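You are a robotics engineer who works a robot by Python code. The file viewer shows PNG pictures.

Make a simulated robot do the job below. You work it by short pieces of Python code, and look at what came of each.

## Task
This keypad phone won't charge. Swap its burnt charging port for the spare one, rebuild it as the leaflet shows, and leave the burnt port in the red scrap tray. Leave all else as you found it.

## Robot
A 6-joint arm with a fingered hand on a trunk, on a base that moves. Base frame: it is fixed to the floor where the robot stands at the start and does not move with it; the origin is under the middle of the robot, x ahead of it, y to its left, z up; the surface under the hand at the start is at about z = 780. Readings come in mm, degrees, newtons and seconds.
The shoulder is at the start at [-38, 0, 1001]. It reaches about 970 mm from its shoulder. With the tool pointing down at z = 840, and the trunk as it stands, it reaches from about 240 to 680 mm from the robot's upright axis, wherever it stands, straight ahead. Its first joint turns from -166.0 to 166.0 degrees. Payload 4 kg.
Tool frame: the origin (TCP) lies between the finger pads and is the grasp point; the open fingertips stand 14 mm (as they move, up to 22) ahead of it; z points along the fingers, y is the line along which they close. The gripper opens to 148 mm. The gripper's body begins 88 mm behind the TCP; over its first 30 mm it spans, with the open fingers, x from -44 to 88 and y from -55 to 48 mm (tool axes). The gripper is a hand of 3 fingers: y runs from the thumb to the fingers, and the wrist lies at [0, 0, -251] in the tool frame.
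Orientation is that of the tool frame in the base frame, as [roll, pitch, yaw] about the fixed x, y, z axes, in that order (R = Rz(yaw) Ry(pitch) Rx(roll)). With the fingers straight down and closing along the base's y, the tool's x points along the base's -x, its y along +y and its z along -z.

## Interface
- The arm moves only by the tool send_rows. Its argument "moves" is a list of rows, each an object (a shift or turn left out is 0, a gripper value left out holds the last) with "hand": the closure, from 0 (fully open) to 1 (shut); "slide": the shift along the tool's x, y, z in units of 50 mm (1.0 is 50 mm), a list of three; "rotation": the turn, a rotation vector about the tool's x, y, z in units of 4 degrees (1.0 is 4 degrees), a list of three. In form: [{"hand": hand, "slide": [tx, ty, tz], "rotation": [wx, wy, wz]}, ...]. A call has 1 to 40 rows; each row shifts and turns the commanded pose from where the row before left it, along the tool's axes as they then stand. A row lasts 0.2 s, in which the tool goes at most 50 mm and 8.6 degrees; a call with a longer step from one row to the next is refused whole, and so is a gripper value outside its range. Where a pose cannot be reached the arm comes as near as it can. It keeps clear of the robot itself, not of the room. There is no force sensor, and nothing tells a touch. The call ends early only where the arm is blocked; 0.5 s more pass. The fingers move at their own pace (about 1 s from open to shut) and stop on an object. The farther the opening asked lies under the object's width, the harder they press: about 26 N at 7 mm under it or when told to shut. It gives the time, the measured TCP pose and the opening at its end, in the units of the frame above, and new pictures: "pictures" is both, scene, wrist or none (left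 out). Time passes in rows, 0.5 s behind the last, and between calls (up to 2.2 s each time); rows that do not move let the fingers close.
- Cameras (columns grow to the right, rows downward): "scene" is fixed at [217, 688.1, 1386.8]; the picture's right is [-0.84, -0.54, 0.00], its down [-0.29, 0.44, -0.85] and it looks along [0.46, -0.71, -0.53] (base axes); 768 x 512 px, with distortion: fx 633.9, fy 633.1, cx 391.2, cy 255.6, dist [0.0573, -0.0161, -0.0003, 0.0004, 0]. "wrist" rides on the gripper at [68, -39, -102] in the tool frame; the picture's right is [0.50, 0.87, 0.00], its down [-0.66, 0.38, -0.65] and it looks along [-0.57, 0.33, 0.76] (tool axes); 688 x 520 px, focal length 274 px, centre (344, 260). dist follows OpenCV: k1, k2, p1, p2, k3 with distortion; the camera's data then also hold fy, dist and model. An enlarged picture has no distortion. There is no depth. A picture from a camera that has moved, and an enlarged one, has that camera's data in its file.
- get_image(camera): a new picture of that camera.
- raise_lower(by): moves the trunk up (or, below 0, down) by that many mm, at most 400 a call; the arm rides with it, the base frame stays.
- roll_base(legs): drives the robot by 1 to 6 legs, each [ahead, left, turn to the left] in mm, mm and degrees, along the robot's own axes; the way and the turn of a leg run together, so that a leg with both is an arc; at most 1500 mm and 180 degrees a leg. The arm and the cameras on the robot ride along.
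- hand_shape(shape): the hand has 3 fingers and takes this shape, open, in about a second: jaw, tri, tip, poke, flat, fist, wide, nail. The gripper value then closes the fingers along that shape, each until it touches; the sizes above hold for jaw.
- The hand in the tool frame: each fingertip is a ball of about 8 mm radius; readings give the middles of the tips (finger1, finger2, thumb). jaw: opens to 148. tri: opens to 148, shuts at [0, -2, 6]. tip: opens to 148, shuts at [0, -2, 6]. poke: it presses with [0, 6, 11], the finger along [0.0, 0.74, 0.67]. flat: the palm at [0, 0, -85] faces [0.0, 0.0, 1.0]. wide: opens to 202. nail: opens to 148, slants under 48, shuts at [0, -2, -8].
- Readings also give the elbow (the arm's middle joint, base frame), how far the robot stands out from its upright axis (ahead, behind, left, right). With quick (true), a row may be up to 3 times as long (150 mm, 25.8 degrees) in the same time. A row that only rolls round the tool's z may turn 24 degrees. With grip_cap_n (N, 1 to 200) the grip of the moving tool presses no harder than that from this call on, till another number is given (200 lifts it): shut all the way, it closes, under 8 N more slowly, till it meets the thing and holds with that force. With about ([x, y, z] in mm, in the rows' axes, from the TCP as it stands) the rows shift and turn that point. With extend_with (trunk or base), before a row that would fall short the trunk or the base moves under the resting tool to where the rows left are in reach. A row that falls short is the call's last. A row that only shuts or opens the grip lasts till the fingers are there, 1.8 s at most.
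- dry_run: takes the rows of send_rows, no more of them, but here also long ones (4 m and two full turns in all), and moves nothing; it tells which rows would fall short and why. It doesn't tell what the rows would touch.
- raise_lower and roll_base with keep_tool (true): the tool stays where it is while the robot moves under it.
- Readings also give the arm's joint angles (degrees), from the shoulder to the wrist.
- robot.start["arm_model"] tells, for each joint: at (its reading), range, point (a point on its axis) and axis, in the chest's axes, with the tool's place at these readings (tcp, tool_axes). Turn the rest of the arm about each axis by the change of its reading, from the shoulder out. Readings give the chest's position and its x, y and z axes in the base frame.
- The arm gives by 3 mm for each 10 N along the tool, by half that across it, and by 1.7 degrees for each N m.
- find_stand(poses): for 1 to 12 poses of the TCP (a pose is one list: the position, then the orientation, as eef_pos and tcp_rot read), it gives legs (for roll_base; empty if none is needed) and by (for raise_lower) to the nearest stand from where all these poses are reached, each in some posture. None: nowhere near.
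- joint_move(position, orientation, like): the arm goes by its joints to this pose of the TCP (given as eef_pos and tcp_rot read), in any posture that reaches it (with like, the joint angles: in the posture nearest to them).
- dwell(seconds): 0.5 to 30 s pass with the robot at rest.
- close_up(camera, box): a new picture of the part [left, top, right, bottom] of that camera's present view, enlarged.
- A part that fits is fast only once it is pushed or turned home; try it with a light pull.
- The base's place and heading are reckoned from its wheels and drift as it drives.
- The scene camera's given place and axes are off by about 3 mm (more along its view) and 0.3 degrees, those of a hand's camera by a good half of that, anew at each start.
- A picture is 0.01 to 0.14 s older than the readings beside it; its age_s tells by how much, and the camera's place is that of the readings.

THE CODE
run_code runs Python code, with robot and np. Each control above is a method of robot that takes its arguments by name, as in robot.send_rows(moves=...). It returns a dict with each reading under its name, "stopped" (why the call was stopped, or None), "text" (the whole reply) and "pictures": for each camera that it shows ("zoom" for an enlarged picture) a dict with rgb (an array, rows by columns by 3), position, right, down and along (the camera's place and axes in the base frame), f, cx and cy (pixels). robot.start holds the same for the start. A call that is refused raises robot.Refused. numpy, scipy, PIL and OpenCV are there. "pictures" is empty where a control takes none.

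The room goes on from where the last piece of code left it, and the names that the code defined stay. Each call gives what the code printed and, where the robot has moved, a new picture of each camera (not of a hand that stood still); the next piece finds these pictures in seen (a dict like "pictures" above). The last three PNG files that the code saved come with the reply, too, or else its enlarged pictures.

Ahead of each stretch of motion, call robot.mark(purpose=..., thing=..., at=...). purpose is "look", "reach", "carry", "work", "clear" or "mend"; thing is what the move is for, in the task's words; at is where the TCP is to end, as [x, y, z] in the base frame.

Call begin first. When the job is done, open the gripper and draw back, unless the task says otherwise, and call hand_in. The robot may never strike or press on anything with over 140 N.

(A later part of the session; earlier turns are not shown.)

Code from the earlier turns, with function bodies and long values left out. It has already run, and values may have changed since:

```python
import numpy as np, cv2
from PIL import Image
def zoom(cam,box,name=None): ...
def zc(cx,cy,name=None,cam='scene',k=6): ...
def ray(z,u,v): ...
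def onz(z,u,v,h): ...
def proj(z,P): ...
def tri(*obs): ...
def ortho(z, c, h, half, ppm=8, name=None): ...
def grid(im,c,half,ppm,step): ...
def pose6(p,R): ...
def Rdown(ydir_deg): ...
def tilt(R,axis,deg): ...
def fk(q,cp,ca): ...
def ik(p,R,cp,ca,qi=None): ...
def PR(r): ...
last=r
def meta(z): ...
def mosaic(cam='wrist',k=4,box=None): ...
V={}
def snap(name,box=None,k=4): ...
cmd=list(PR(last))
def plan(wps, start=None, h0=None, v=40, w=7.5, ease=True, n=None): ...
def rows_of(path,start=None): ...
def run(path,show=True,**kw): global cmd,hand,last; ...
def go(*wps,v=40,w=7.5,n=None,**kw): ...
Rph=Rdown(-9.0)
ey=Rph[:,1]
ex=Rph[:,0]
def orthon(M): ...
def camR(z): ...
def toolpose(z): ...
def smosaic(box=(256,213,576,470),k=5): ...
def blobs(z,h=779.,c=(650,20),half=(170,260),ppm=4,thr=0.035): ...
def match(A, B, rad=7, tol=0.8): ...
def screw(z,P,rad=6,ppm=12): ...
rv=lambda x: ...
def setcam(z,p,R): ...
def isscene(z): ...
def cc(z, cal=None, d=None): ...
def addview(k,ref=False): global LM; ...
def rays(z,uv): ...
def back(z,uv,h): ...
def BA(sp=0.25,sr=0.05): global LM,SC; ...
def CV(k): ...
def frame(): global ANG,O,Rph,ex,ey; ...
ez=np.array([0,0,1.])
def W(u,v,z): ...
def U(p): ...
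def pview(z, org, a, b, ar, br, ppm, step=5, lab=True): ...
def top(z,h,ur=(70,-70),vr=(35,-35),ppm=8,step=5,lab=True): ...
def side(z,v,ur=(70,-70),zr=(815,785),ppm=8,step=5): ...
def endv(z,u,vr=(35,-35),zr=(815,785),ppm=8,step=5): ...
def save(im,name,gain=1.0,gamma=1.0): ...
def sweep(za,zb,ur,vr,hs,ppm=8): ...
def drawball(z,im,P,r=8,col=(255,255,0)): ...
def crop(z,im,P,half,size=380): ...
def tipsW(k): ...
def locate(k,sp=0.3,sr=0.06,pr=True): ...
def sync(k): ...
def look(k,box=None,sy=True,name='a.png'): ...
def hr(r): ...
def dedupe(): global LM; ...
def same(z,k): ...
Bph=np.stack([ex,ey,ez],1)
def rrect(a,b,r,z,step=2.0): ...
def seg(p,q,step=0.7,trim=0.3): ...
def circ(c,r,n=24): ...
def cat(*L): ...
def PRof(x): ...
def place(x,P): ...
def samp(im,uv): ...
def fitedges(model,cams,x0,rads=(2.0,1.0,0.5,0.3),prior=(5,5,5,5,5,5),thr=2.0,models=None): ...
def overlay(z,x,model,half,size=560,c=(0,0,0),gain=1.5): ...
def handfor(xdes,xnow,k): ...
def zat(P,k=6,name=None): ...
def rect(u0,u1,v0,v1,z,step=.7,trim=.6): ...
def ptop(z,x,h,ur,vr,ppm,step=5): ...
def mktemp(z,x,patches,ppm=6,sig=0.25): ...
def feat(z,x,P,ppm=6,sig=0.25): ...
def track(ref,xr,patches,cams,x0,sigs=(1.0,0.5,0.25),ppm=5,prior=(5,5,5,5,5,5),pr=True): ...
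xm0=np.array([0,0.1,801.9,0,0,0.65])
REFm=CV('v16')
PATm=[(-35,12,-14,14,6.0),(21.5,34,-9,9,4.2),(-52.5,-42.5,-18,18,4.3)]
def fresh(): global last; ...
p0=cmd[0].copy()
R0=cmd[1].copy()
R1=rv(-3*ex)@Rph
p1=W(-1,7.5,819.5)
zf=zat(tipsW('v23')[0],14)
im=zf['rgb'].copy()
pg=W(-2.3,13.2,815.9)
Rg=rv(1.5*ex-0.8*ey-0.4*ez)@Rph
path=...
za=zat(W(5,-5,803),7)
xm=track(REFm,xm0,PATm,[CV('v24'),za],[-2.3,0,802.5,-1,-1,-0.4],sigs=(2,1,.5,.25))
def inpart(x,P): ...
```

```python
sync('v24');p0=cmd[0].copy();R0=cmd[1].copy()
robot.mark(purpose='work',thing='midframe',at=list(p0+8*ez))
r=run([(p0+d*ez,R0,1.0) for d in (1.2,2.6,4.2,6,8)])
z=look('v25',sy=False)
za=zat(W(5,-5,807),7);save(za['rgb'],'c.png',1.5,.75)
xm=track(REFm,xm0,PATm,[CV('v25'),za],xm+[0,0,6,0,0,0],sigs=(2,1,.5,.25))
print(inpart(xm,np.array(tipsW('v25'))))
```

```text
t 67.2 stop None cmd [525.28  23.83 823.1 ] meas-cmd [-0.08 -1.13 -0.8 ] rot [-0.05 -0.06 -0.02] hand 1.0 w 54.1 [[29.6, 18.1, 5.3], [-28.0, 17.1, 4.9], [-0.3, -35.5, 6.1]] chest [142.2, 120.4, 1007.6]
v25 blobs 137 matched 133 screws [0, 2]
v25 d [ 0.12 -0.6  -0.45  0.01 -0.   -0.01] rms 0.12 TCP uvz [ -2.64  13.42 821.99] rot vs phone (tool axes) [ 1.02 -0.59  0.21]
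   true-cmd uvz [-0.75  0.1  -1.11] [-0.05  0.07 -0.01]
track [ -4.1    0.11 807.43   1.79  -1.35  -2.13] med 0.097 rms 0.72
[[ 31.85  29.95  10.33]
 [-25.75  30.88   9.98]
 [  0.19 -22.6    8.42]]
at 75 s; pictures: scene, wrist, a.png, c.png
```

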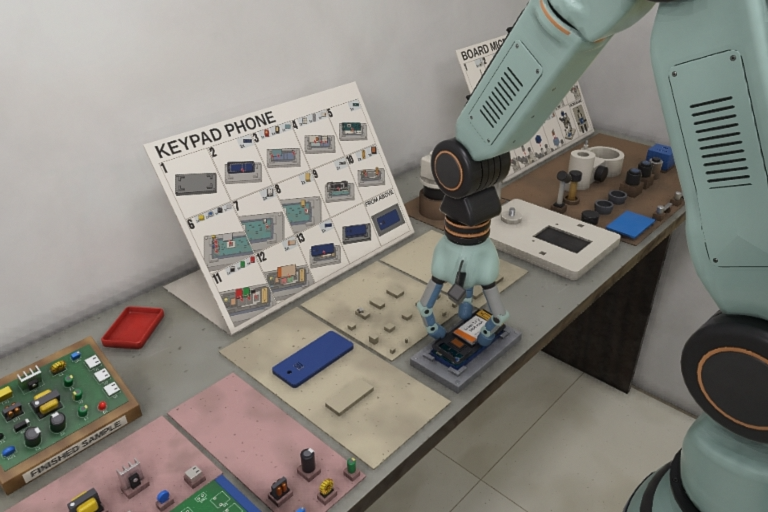

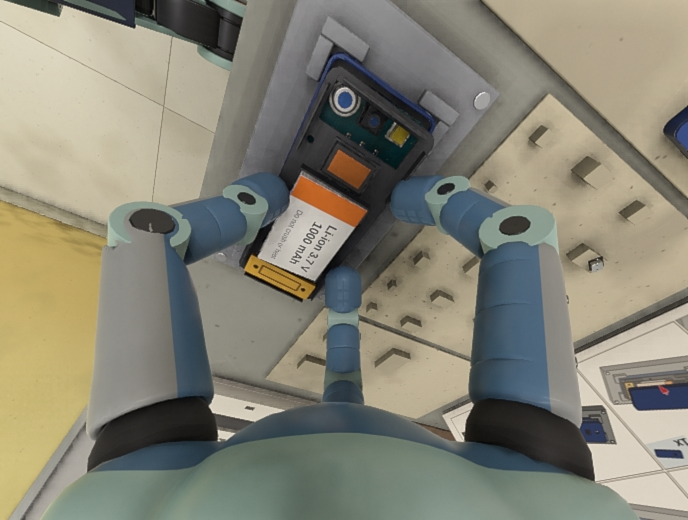

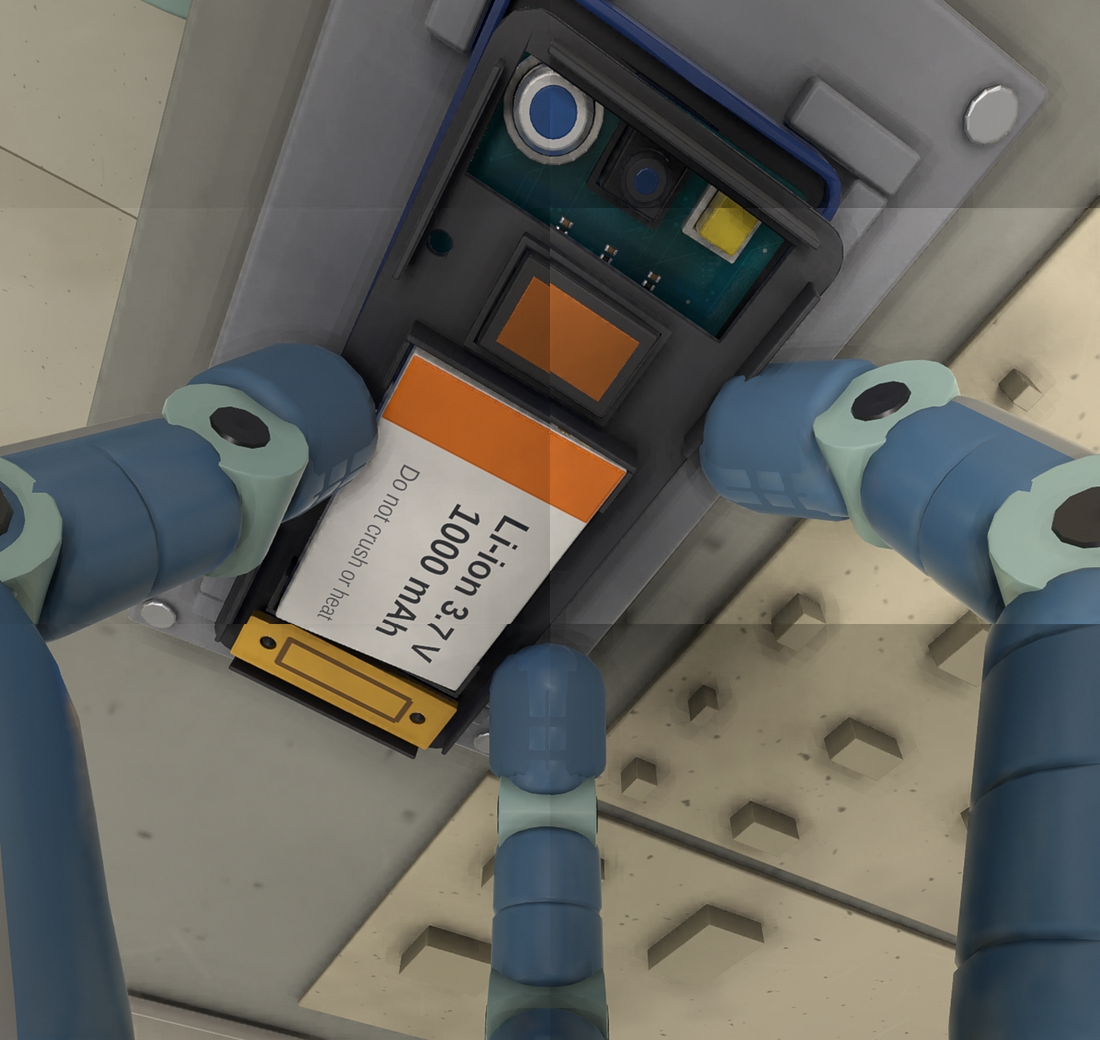

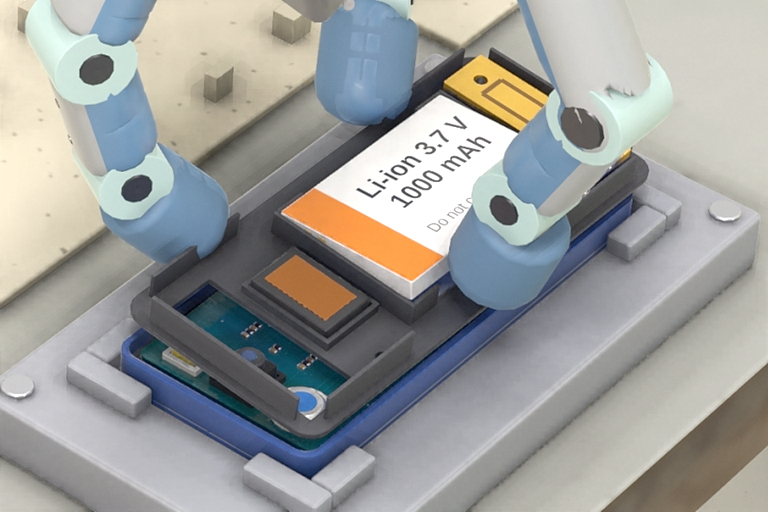

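```python
sync('v25');p0=cmd[0].copy();R0=cmd[1].copy()
robot.mark(purpose='mend',thing='battery tipping out of the midframe',at=list(p0-5*ez))
p1=p0-5.5*ez+1.2*ex
r=run([(p0-2*ez+.4*ex,R0,1.0),(p0-4*ez+.8*ex,R0,1.0),(p1,R0,1.0),(p1,R0,1.0),(p1,R0,hr(39)),(p1+0.5*ez-1*ey,R0,hr(46)),(p1+0.5*ez-1*ey,R0,hr(46))])
z=look('v26',sy=False)
za=zat(W(5,-5,803),7);save(za['rgb'],'c.png',1.5,.75)
PATf=[(21.5,34,-9,9,4.2),(-52.5,-42.5,-18,18,4.3),(24,33,-22.5,-17.5,0),(-14,-8,-22.5,-17.8,0)];PATb=[(-35,12,-14,14,6.0)]
xm=track(REFm,xm0,PATf,[CV('v26'),za],[-3,0,802.7,0,-1,-2],sigs=(2,1,.5,.25))
xb=track(REFm,xm0,PATb,[CV('v26'),za],xm,sigs=(2,1,.5,.25))
print(inpart(xm,np.array(tipsW('v26'))))
```

```text
t 77.5 stop None cmd [524.46  24.42 816.99] meas-cmd [-0.46  1.38  0.31] rot [-0.11 -0.   -0.03] hand 0.483 w 76.2 [[38.9, 23.1, 6.7], [-39.8, 22.6, 5.8], [0.0, -46.5, 6.3]] chest [142.2, 120.5, 1007.6]
v26 blobs 133 matched 128 screws [0, 2]
v26 d [ 0.01  0.99 -0.56  0.06  0.05  0.05] rms 0.16 TCP uvz [ -1.34  12.29 816.77] rot vs phone (tool axes) [ 1.02 -0.6   0.21]
   true-cmd uvz [ 0.1  -0.12 -0.22] [-0. -0. -0.]
track [ -1.92  -2.11 802.57   0.04  -0.95   0.02] med 0.1 rms 0.63
track [ -1.86  -1.79 802.48  -0.07  -0.91   0.16] med 0.029 rms 0.22
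[[ 39.19  37.53   7.37]
 [-39.52  36.74   7.79]
 [  0.55 -32.21   8.72]]
at 78 s; pictures: scene, wrist, a.png, c.png
```

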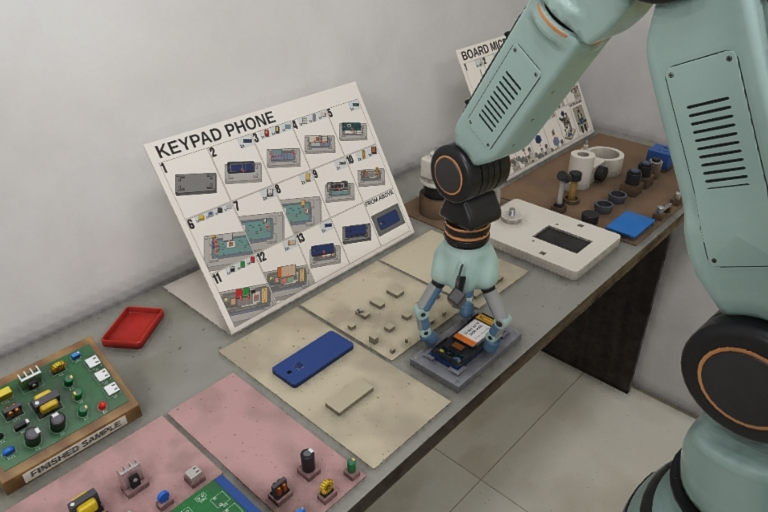

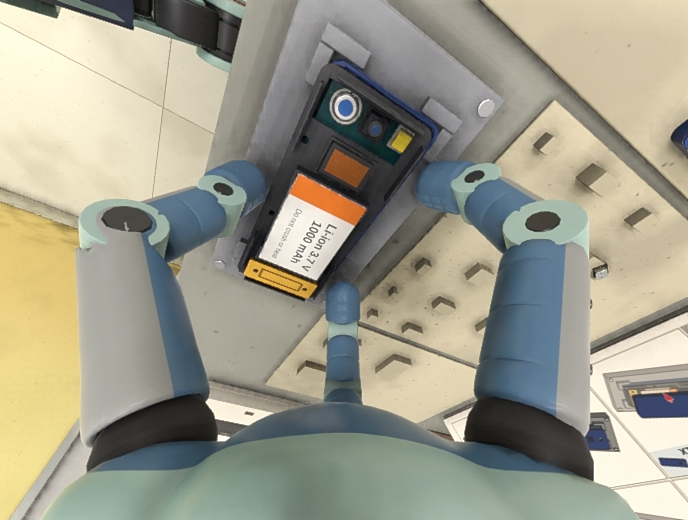

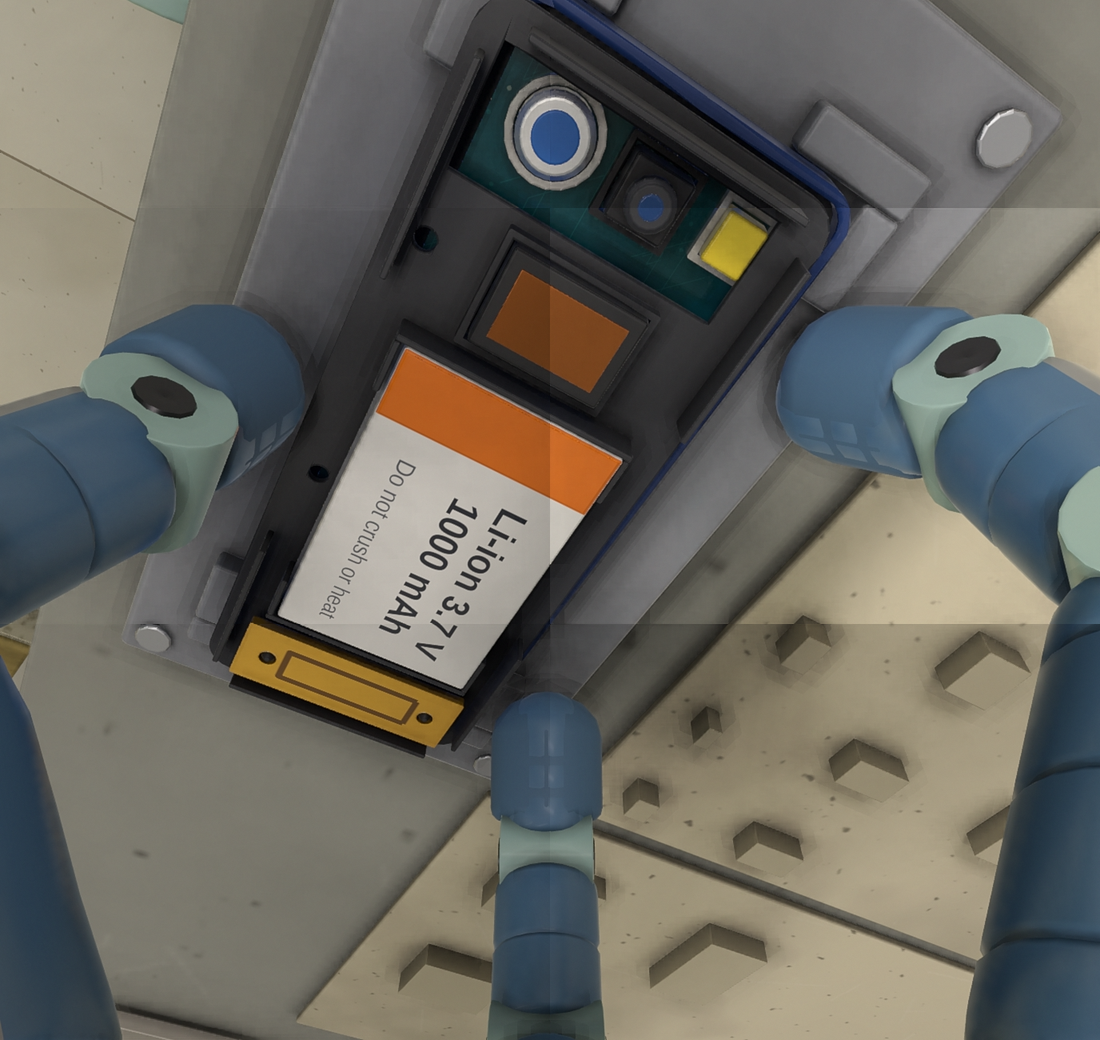

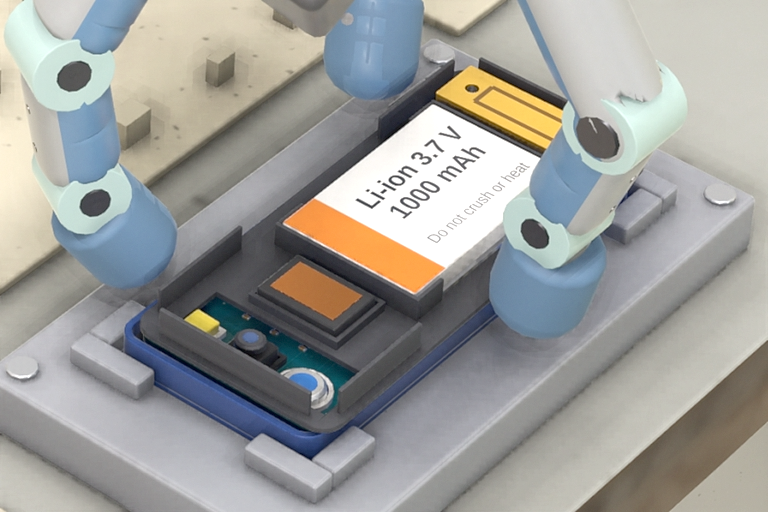

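```python
Rend=rv(90*ez)@Rph
xm=np.array([-1.92,-2.0,802.55,0,-0.95,0.1])
def graspM(x,du=-45.3,h=5.8):
    p,R=PRof(x);return place(x,[du,0,h+5.8])[0],R@Rend
pg,Rg=graspM(xm);print(U(pg))
sync('v26')
robot.mark(purpose='reach',thing='midframe',at=list(pg))
r=go((cmd[0]+15*ez,None,hr(46),10),(W(-25,5,838),rv(45*ez)@Rph,hr(45)),(pg+18*ez,Rg,hr(43)),(pg+3*ez,Rg,hr(42),8))
z=look('v27',sy=False)
za=zat(W(-12,-5,803),6.5);save(za['rgb'],'c.png',1.5,.75)
x=track(REFm,xm0,PATf,[CV('v27'),za],xm,sigs=(1,.5,.25))
print(inpart(xm,np.array(tipsW('v27'))),r['joint angles'])
save(top(CV('v27'),803,(62,-66),(32,-32),9),'b.png',2,.7)
```

```text
[-47.02  -1.92 814.9 ]
t 81.2 stop None cmd [502.75 -18.14 817.9 ] meas-cmd [-0.75  1.64  0.7 ] rot [ 0.1   0.29 -0.13] hand 0.536 w 69.6 [[37.3, 21.2, 5.9], [-36.8, 22.5, 5.1], [0.3, -43.9, 6.6]] chest [142.2, 120.4, 1007.6]
v27 blobs 147 matched 132 screws [0, 2, 3]
v27 d [ 0.95  0.51 -0.18 -0.03 -0.09  0.05] rms 0.2 TCP uvz [-45.83  -2.34 818.84] rot vs phone (tool axes) [  1.06  -0.5  -90.05]
   true-cmd uvz [ 1.19 -0.42  0.94] [0.04 0.36 0.04]
track [ -1.66  -2.21 802.81   0.01  -1.06  -0.02] med 0.167 rms 0.63
[[-22.95 -37.74   9.88]
 [-21.71  36.37  10.22]
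 [-88.08  -0.79   8.99]] [23.4, 6.9, 0.0, 131.6, 6.7, 31.3, -108.9]
at 81 s; pictures: scene, wrist, a.png, c.png, b.png
```

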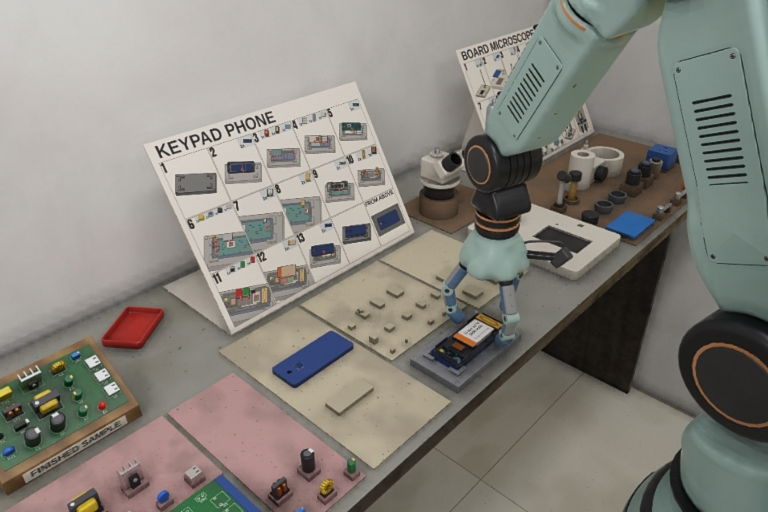

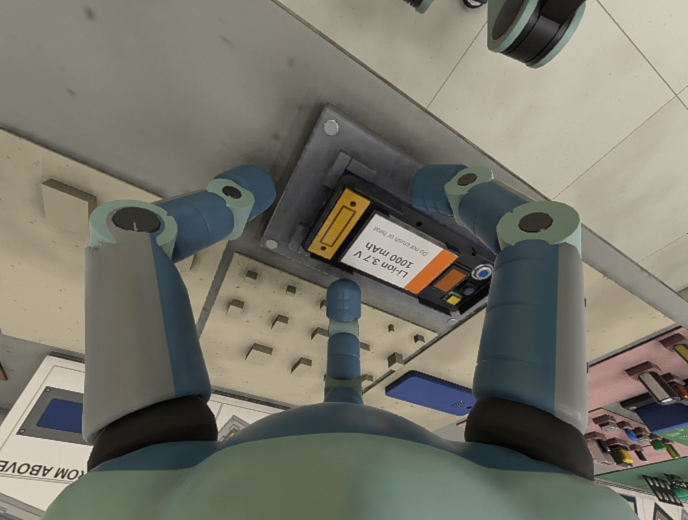

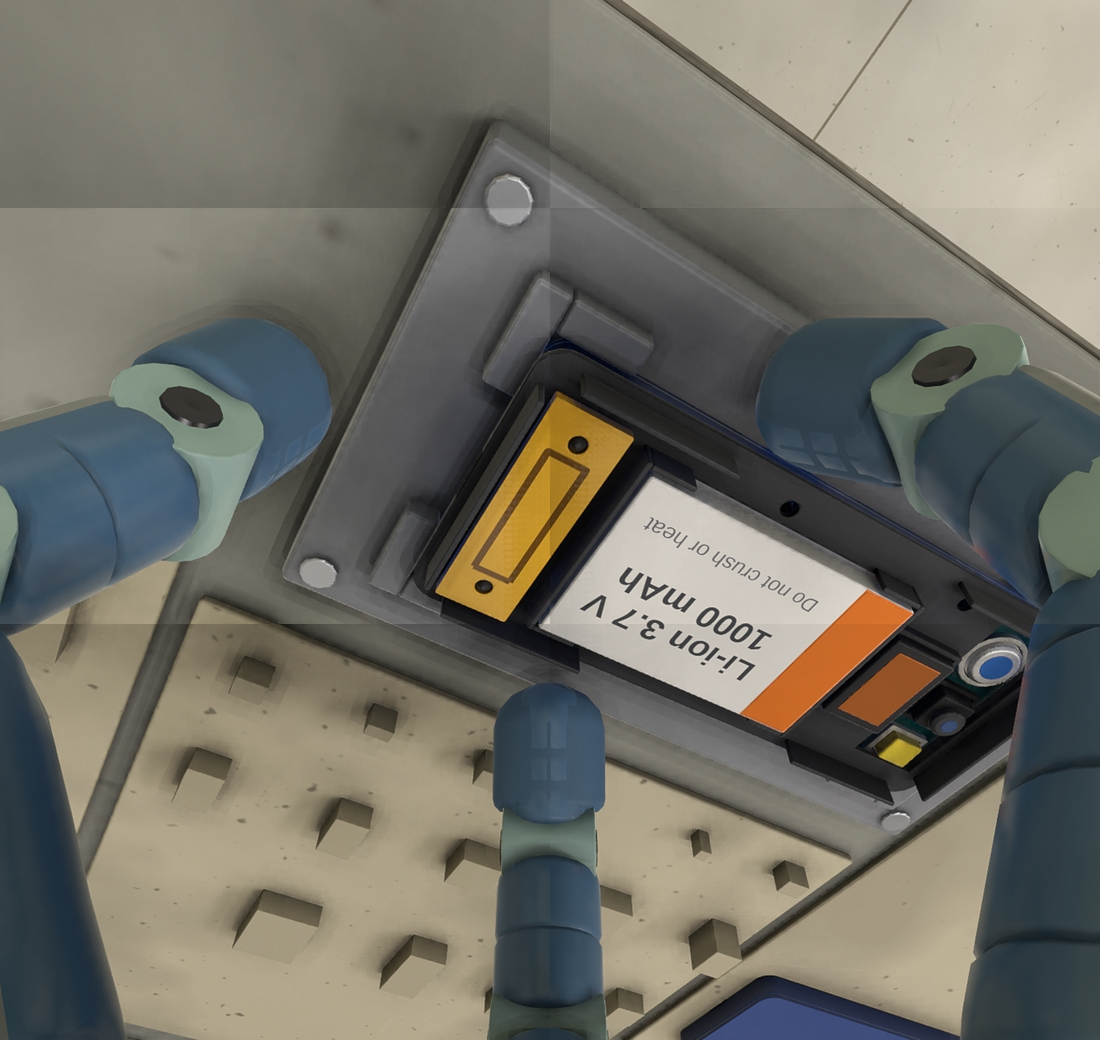

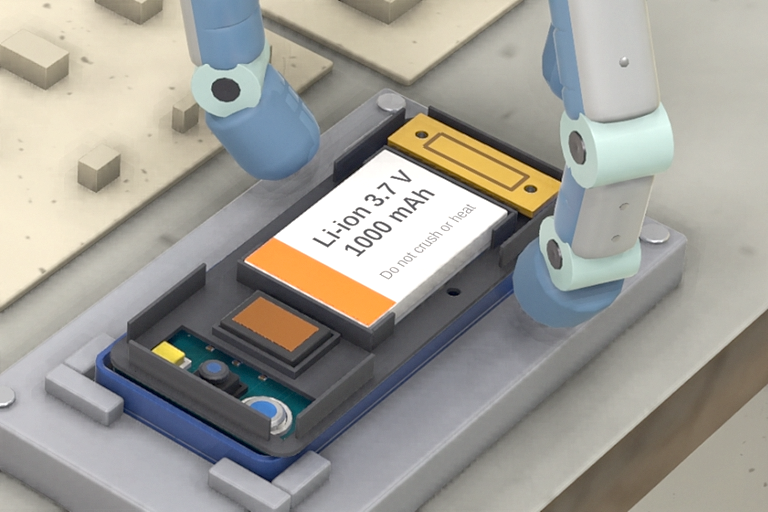

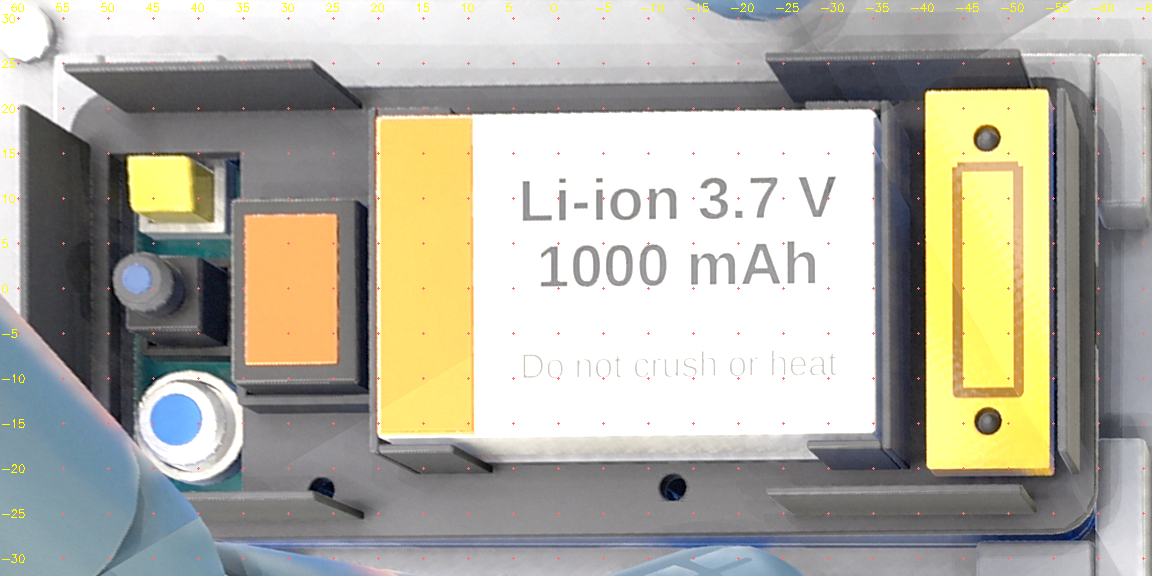

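```python
sync('v27');xm=np.array([-1.85,-2.1,802.6,0,-1.0,0.05]);pg,Rg=graspM(xm,-45.6)
r=run([(pg+1.5*ez,Rg,hr(40)),(pg,Rg,hr(38)),(pg,Rg,1.0),(pg,Rg,1.0),(pg,Rg,1.0),(pg,Rg,1.0)],grip_cap_n=4)
z=look('v28',(172,130,516,390),sy=False,name=None)
Image.fromarray(z['rgb']).save('a.png')
za=zat(W(-12,-5,803),6.5);save(za['rgb'],'c.png',1.5,.75)
REFm2=CV('v27');xm2=xm.copy()
x=track(REFm2,xm2,PATf[:2]+PATb,[CV('v28')],xm,sigs=(1,.5,.25))
print(inpart(x,np.array(tipsW('v28'))))
```

```text
t 84.4 stop None cmd [502.58 -18.33 814.99] meas-cmd [-0.18 -0.07  1.01] rot [ 0.23  0.16 -0.08] hand 1.0 w 35.9 [[30.7, 17.3, 6.2], [-31.1, 17.4, 5.4], [-0.3, -15.2, 5.6]] chest [142.2, 120.5, 1007.6]
v28 blobs 49 matched 46 screws []
v28 d [ 0.75 -0.55  0.57 -0.06  0.01  0.01] rms 0.33 TCP uvz [-46.88  -1.93 815.05] rot vs phone (tool axes) [  0.97  -0.54 -90.  ]
   true-cmd uvz [0.36 0.13 0.05] [-0.04  0.27  0.05]
track [  0.78   0.09 801.98   0.51  -0.55  -3.8 ] med 0.041 rms 0.31
[[-32.64 -30.71   6.15]
 [-28.44  30.95   7.22]
 [-63.01   2.38   7.13]]
at 84 s; pictures: scene, wrist, a.png, c.png
```

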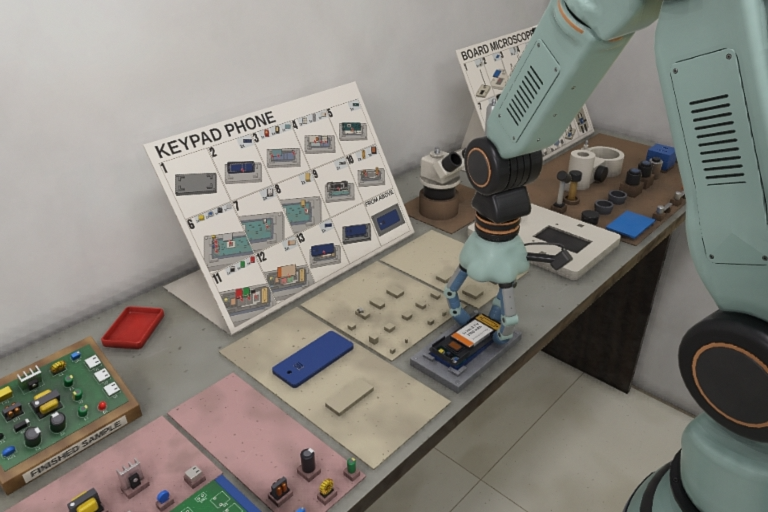

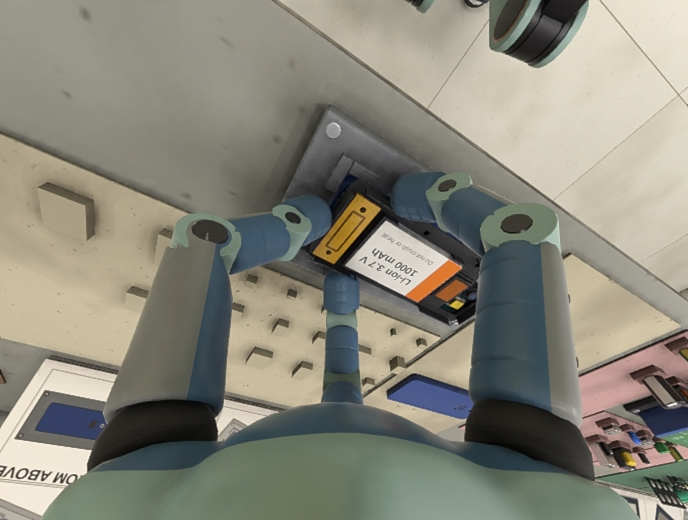

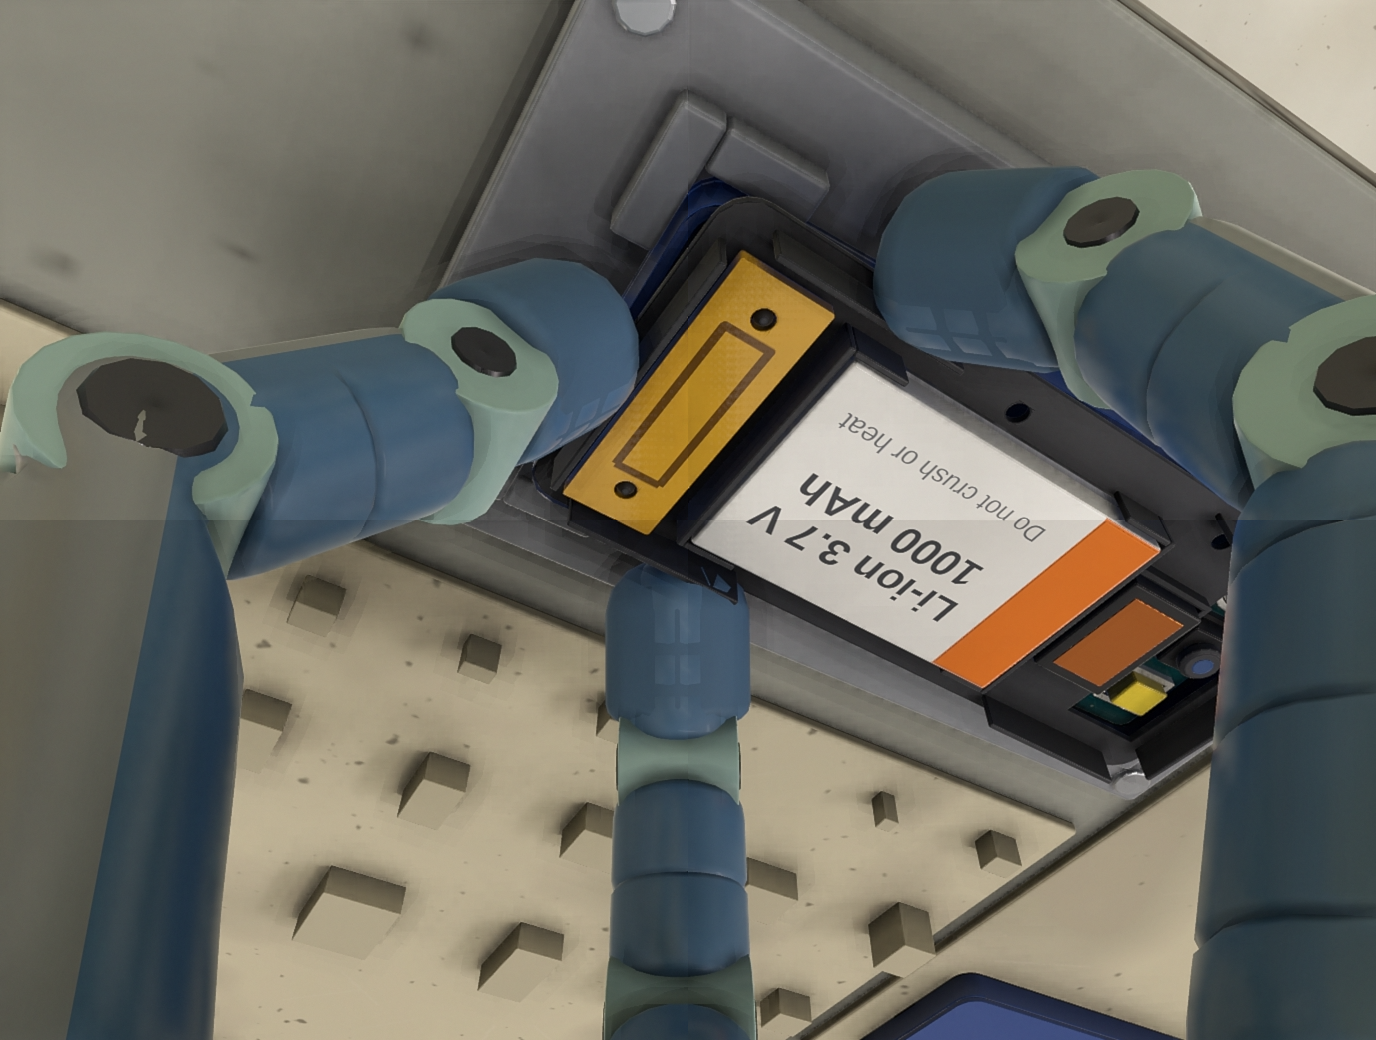

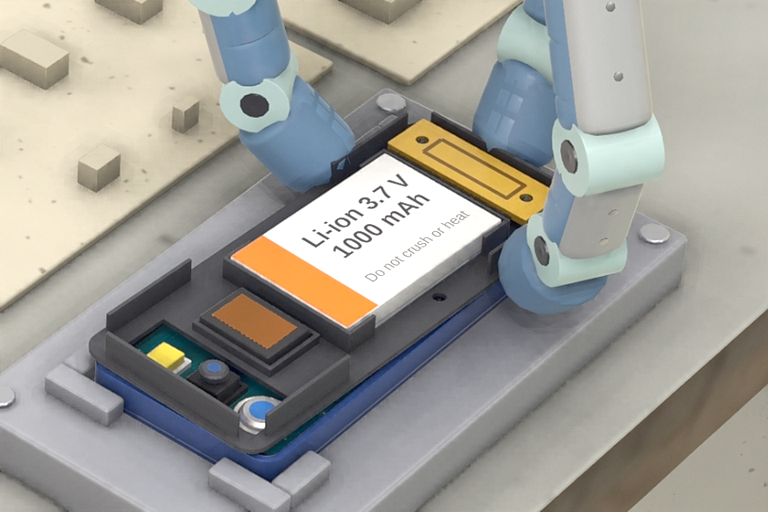

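```python
sync('v28');p0=cmd[0].copy();R0=cmd[1].copy()
robot.mark(purpose='work',thing='midframe',at=list(p0+10*ez))
r=run([(p0+d*ez,R0,1.0) for d in (-0.9,-1.6,-1.6,0,2,4.5,7.5,10)])
def quick(k,box=(172,130,516,390)):
    z=zoom('wrist',box);z['read']={a:b for a,b in last.items() if a not in('pictures','text')};V[k]=z;return locate(k)
z=quick('v29');Image.fromarray(z['rgb']).save('a.png')
za=zat(W(-8,-2,810),6);save(za['rgb'],'c.png',1.5,.75)
xm=track(REFm2,xm2,PATf[:2]+PATb,[CV('v29')],x+[0,0,9,0,0,0],sigs=(2,1,.5))
xs=track(REFm,xm0,PATf[:2]+PATb,[za],xm,sigs=(2,1,.5),prior=(.3,.3,.3,3,3,3))
print(inpart(xm,np.array(tipsW('v29'))))
```

```text
t 86.5 stop None cmd [502.77 -18.   825.05] meas-cmd [ 0.63 -1.    0.05] rot [-0.2  -0.34 -0.03] hand 1.0 w 34.4 [[30.7, 17.3, 6.2], [-30.0, 16.4, 6.0], [-0.3, -15.2, 5.6]] chest [142.2, 120.4, 1007.6]
v29 blobs 59 matched 52 screws []
v29 d [-0.43  1.21 -1.04  0.01 -0.06  0.22] rms 0.29 TCP uvz [-47.18  -2.3  824.67] rot vs phone (tool axes) [  0.86  -0.93 -90.02]
track [  0.49  -0.75 809.4    0.65  -2.85  -3.27] med 0.098 rms 0.33
track [ -0.2   -0.48 809.34   0.27  -3.22  -3.64] med 0.079 rms 0.26
[[-32.68 -30.54   6.78]
 [-30.12  30.11   7.78]
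 [-63.36   2.27   6.85]]
at 86 s; pictures: scene, wrist, a.png, c.png
```

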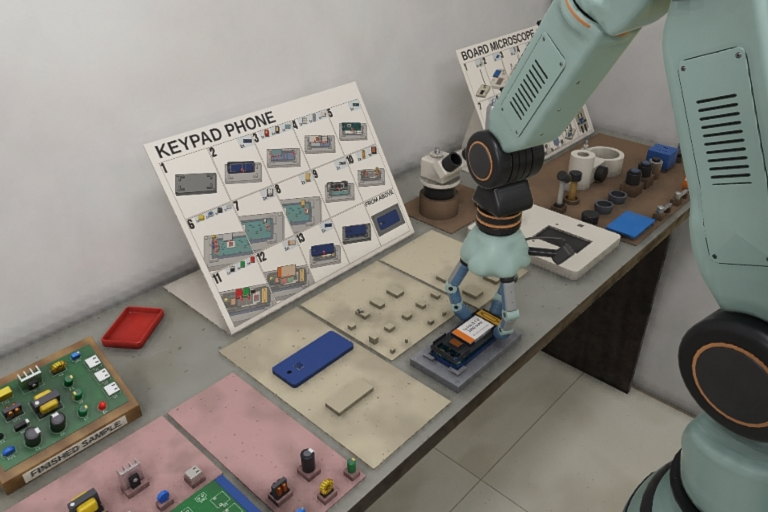

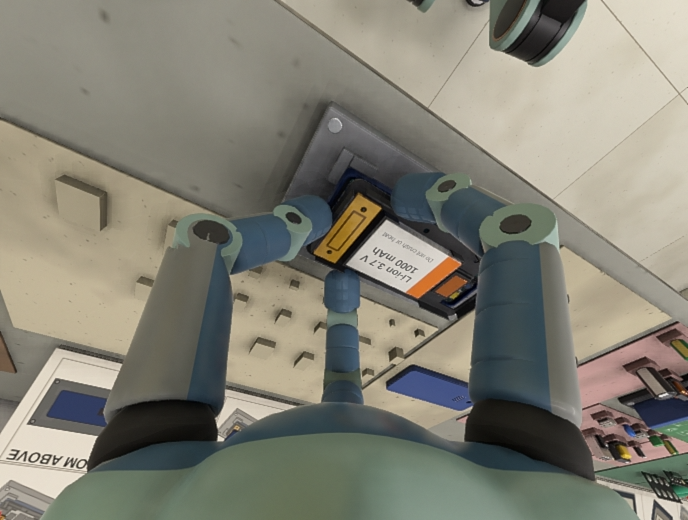

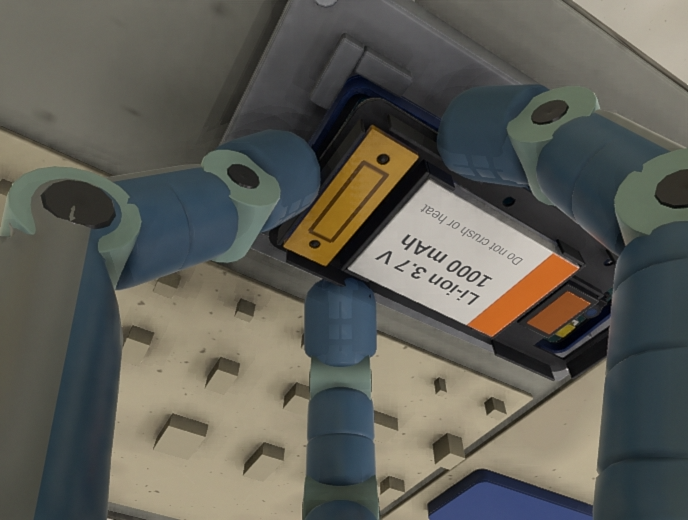

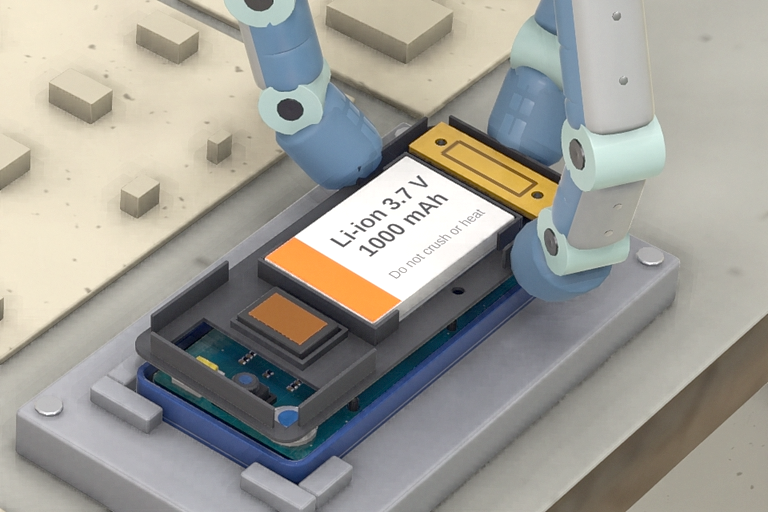

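```python
xm=(xm+xs)/2;sync('v29')
xdes=np.array([189,56,788.5,0,0,0]);pM,RM=handfor(xdes,xm,'v29');print(U(pM))
robot.mark(purpose='carry',thing='midframe',at=list(pM))
r=go((cmd[0]+11*ez,RM,1.0,5),(W(-25,3,839),RM,1.0,12),(W(110,48,835),RM,1.0,24),(pM+18*ez-4*ex,RM,1.0,14),(pM+4*ez,RM,1.0,6),w=2)
z=quick('v30');Image.fromarray(z['rgb']).save('a.png')
za=zat(W(180,56,795),5.5);save(za['rgb'],'c.png',1.3,.75)
xm=track(REFm2,xm2,PATf[:2]+PATb,[CV('v30')],xdes+[0,0,4,0,0,0],sigs=(2,1,.5))
xs=track(REFm,xm0,PATf[:2]+PATb,[za],xm,sigs=(2,1,.5),prior=(.3,.3,.3,3,3,3))
print(inpart(xm,np.array(tipsW('v30'))))
sB=zat(W(0,0,798),7.2);save(sB['rgb'],'b.png',1.4,.75)
```

```text
[140.92  57.08 801.28]
t 90.1 stop None cmd [592.16 157.38 805.28] meas-cmd [0.04 0.12 1.52] rot [ 0.01 -0.1  -0.1 ] hand 1.0 w 34.1 [[30.7, 17.3, 6.2], [-30.0, 16.2, 5.7], [0.2, -14.7, 6.2]] chest [142.2, 120.5, 1007.6]
v30 blobs 18 matched 16 screws []
v30 d [ 0.77  0.55 -1.57 -0.04  0.11 -0.  ] rms 0.34 TCP uvz [141.8   57.02 806.11] rot vs phone (tool axes) [ -2.12   0.98 -93.48]
track [189.87  56.54 794.37  -0.52   1.77  -0.76] med 0.097 rms 0.32
track [189.14  57.28 794.37  -0.95   1.36  -1.18] med 0.073 rms 0.36
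[[-32.68 -30.65   7.  ]
 [-29.27  29.96   7.64]
 [-62.33   2.14   6.96]]
at 90 s; pictures: scene, wrist, a.png, c.png, b.png
```

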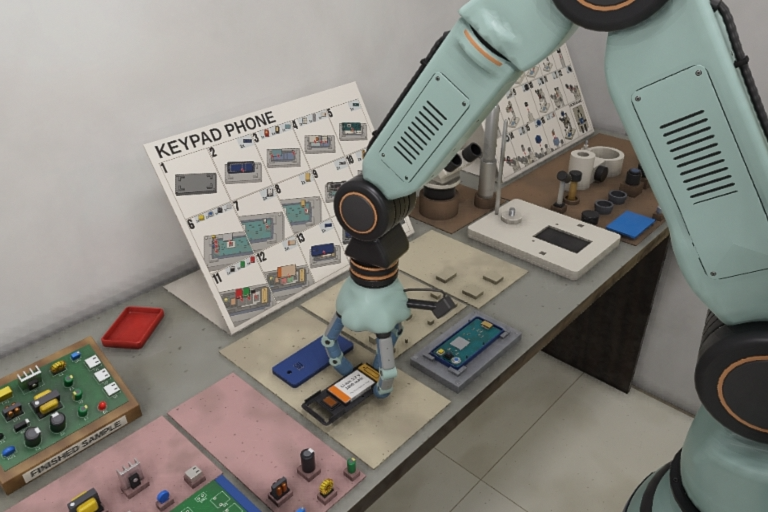

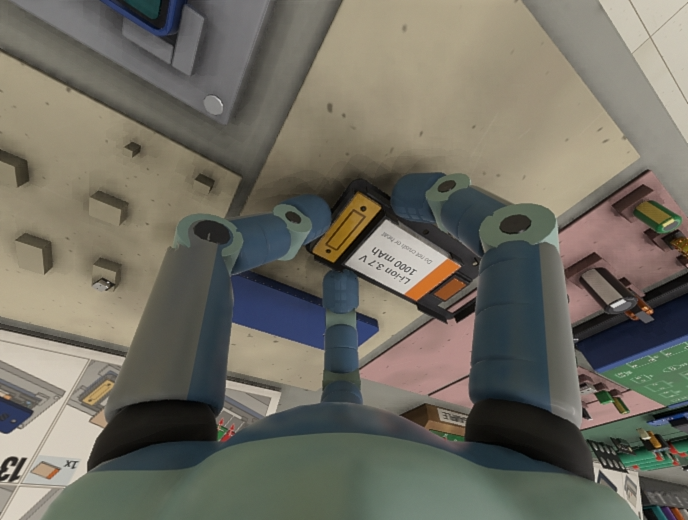

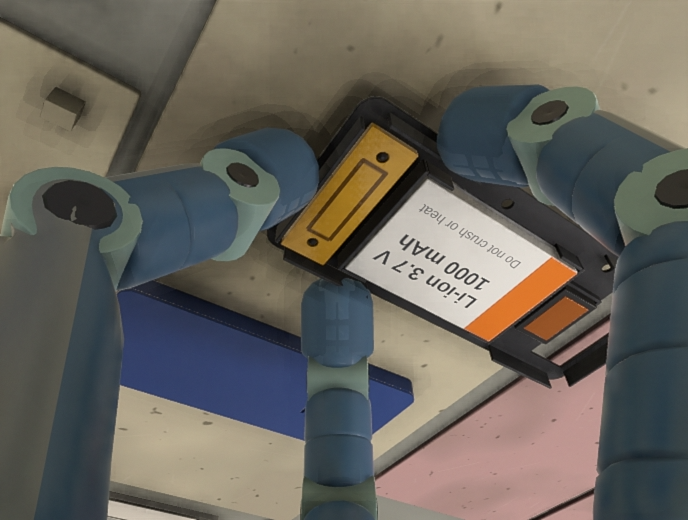

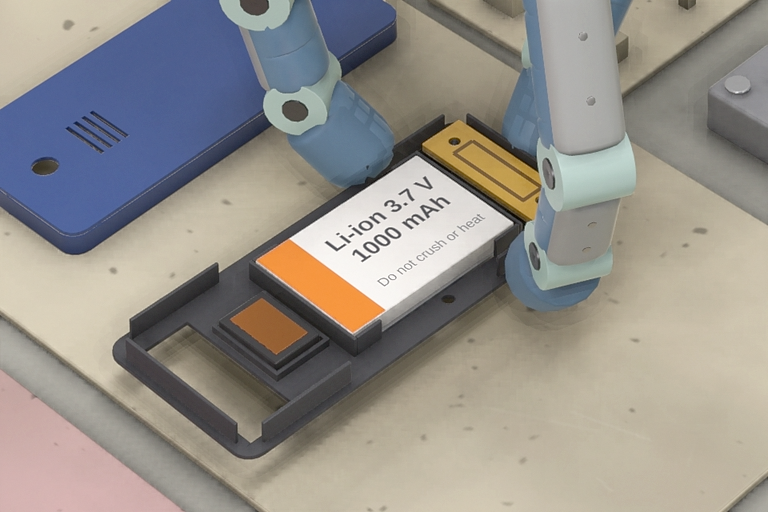

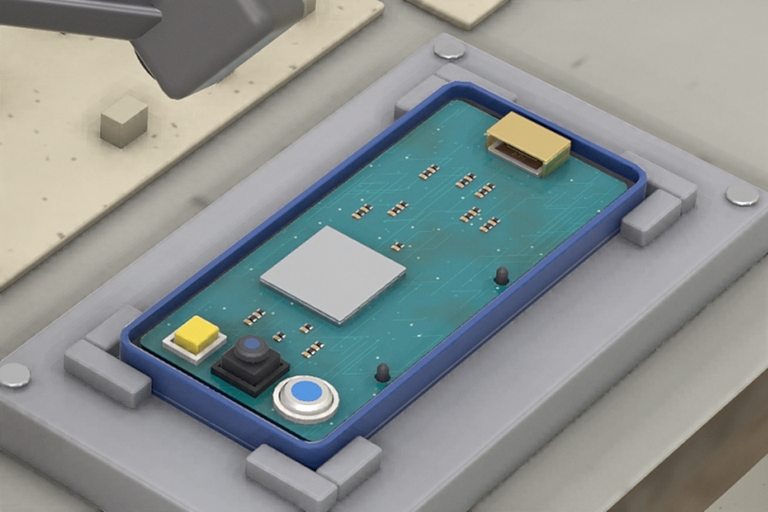

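```python
xm=(xm+xs)/2;sync('v30')
xdes=np.array([189.3,56.3,788.3,-0.2,0.3,-0.5]);pM,RM=handfor(xdes,xm,'v30');print(U(pM))
path=plan([(pM,RM,1.0)],n=4,ease=True)+[(pM-0.4*ez,RM,1.0)]
r=run(path)
z=quick('v31')
za=zat(W(180,56,795),5.5)
xm=track(REFm2,xm2,PATf[:2]+PATb,[CV('v31')],xdes,sigs=(2,1,.5))
xs=track(REFm,xm0,PATf[:2]+PATb,[za],xm,sigs=(2,1,.5),prior=(.3,.3,.3,3,3,3))
print(inpart(xm,np.array(tipsW('v31'))))
sP1=zat(W(-48,0,798),16);save(sP1['rgb'],'a.png',1.4,.75)
save(za['rgb'],'c.png',1.3,.75)
save(top(sB,796.5,(62,-62),(29,-29),10),'b.png',1.4,.75)
```

```text
[141.87  56.92 801.09]
t 91.5 stop None cmd [592.16 158.35 800.69] meas-cmd [ 0.34 -0.95  0.21] rot [-0.08  0.27 -0.09] hand 1.0 w 33.9 [[30.7, 17.3, 6.2], [-30.0, 16.2, 5.7], [0.2, -14.7, 6.2]] chest [142.1, 120.4, 1007.7]
v31 blobs 19 matched 19 screws []
v31 d [ 0.24  0.52  0.42 -0.02 -0.05  0.13] rms 0.23 TCP uvz [141.89  57.21 800.82] rot vs phone (tool axes) [ -0.43   0.57 -93.9 ]
track [189.94  55.65 788.26   0.41   0.34   0.35] med 0.099 rms 0.32
track [188.61  57.01 787.04   0.05  -0.16  -0.12] med 0.073 rms 0.41
[[-32.59 -30.5    6.57]
 [-29.93  30.14   7.4 ]
 [-62.64   1.92   6.6 ]]
at 91 s; pictures: scene, wrist, a.png, c.png, b.png
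```

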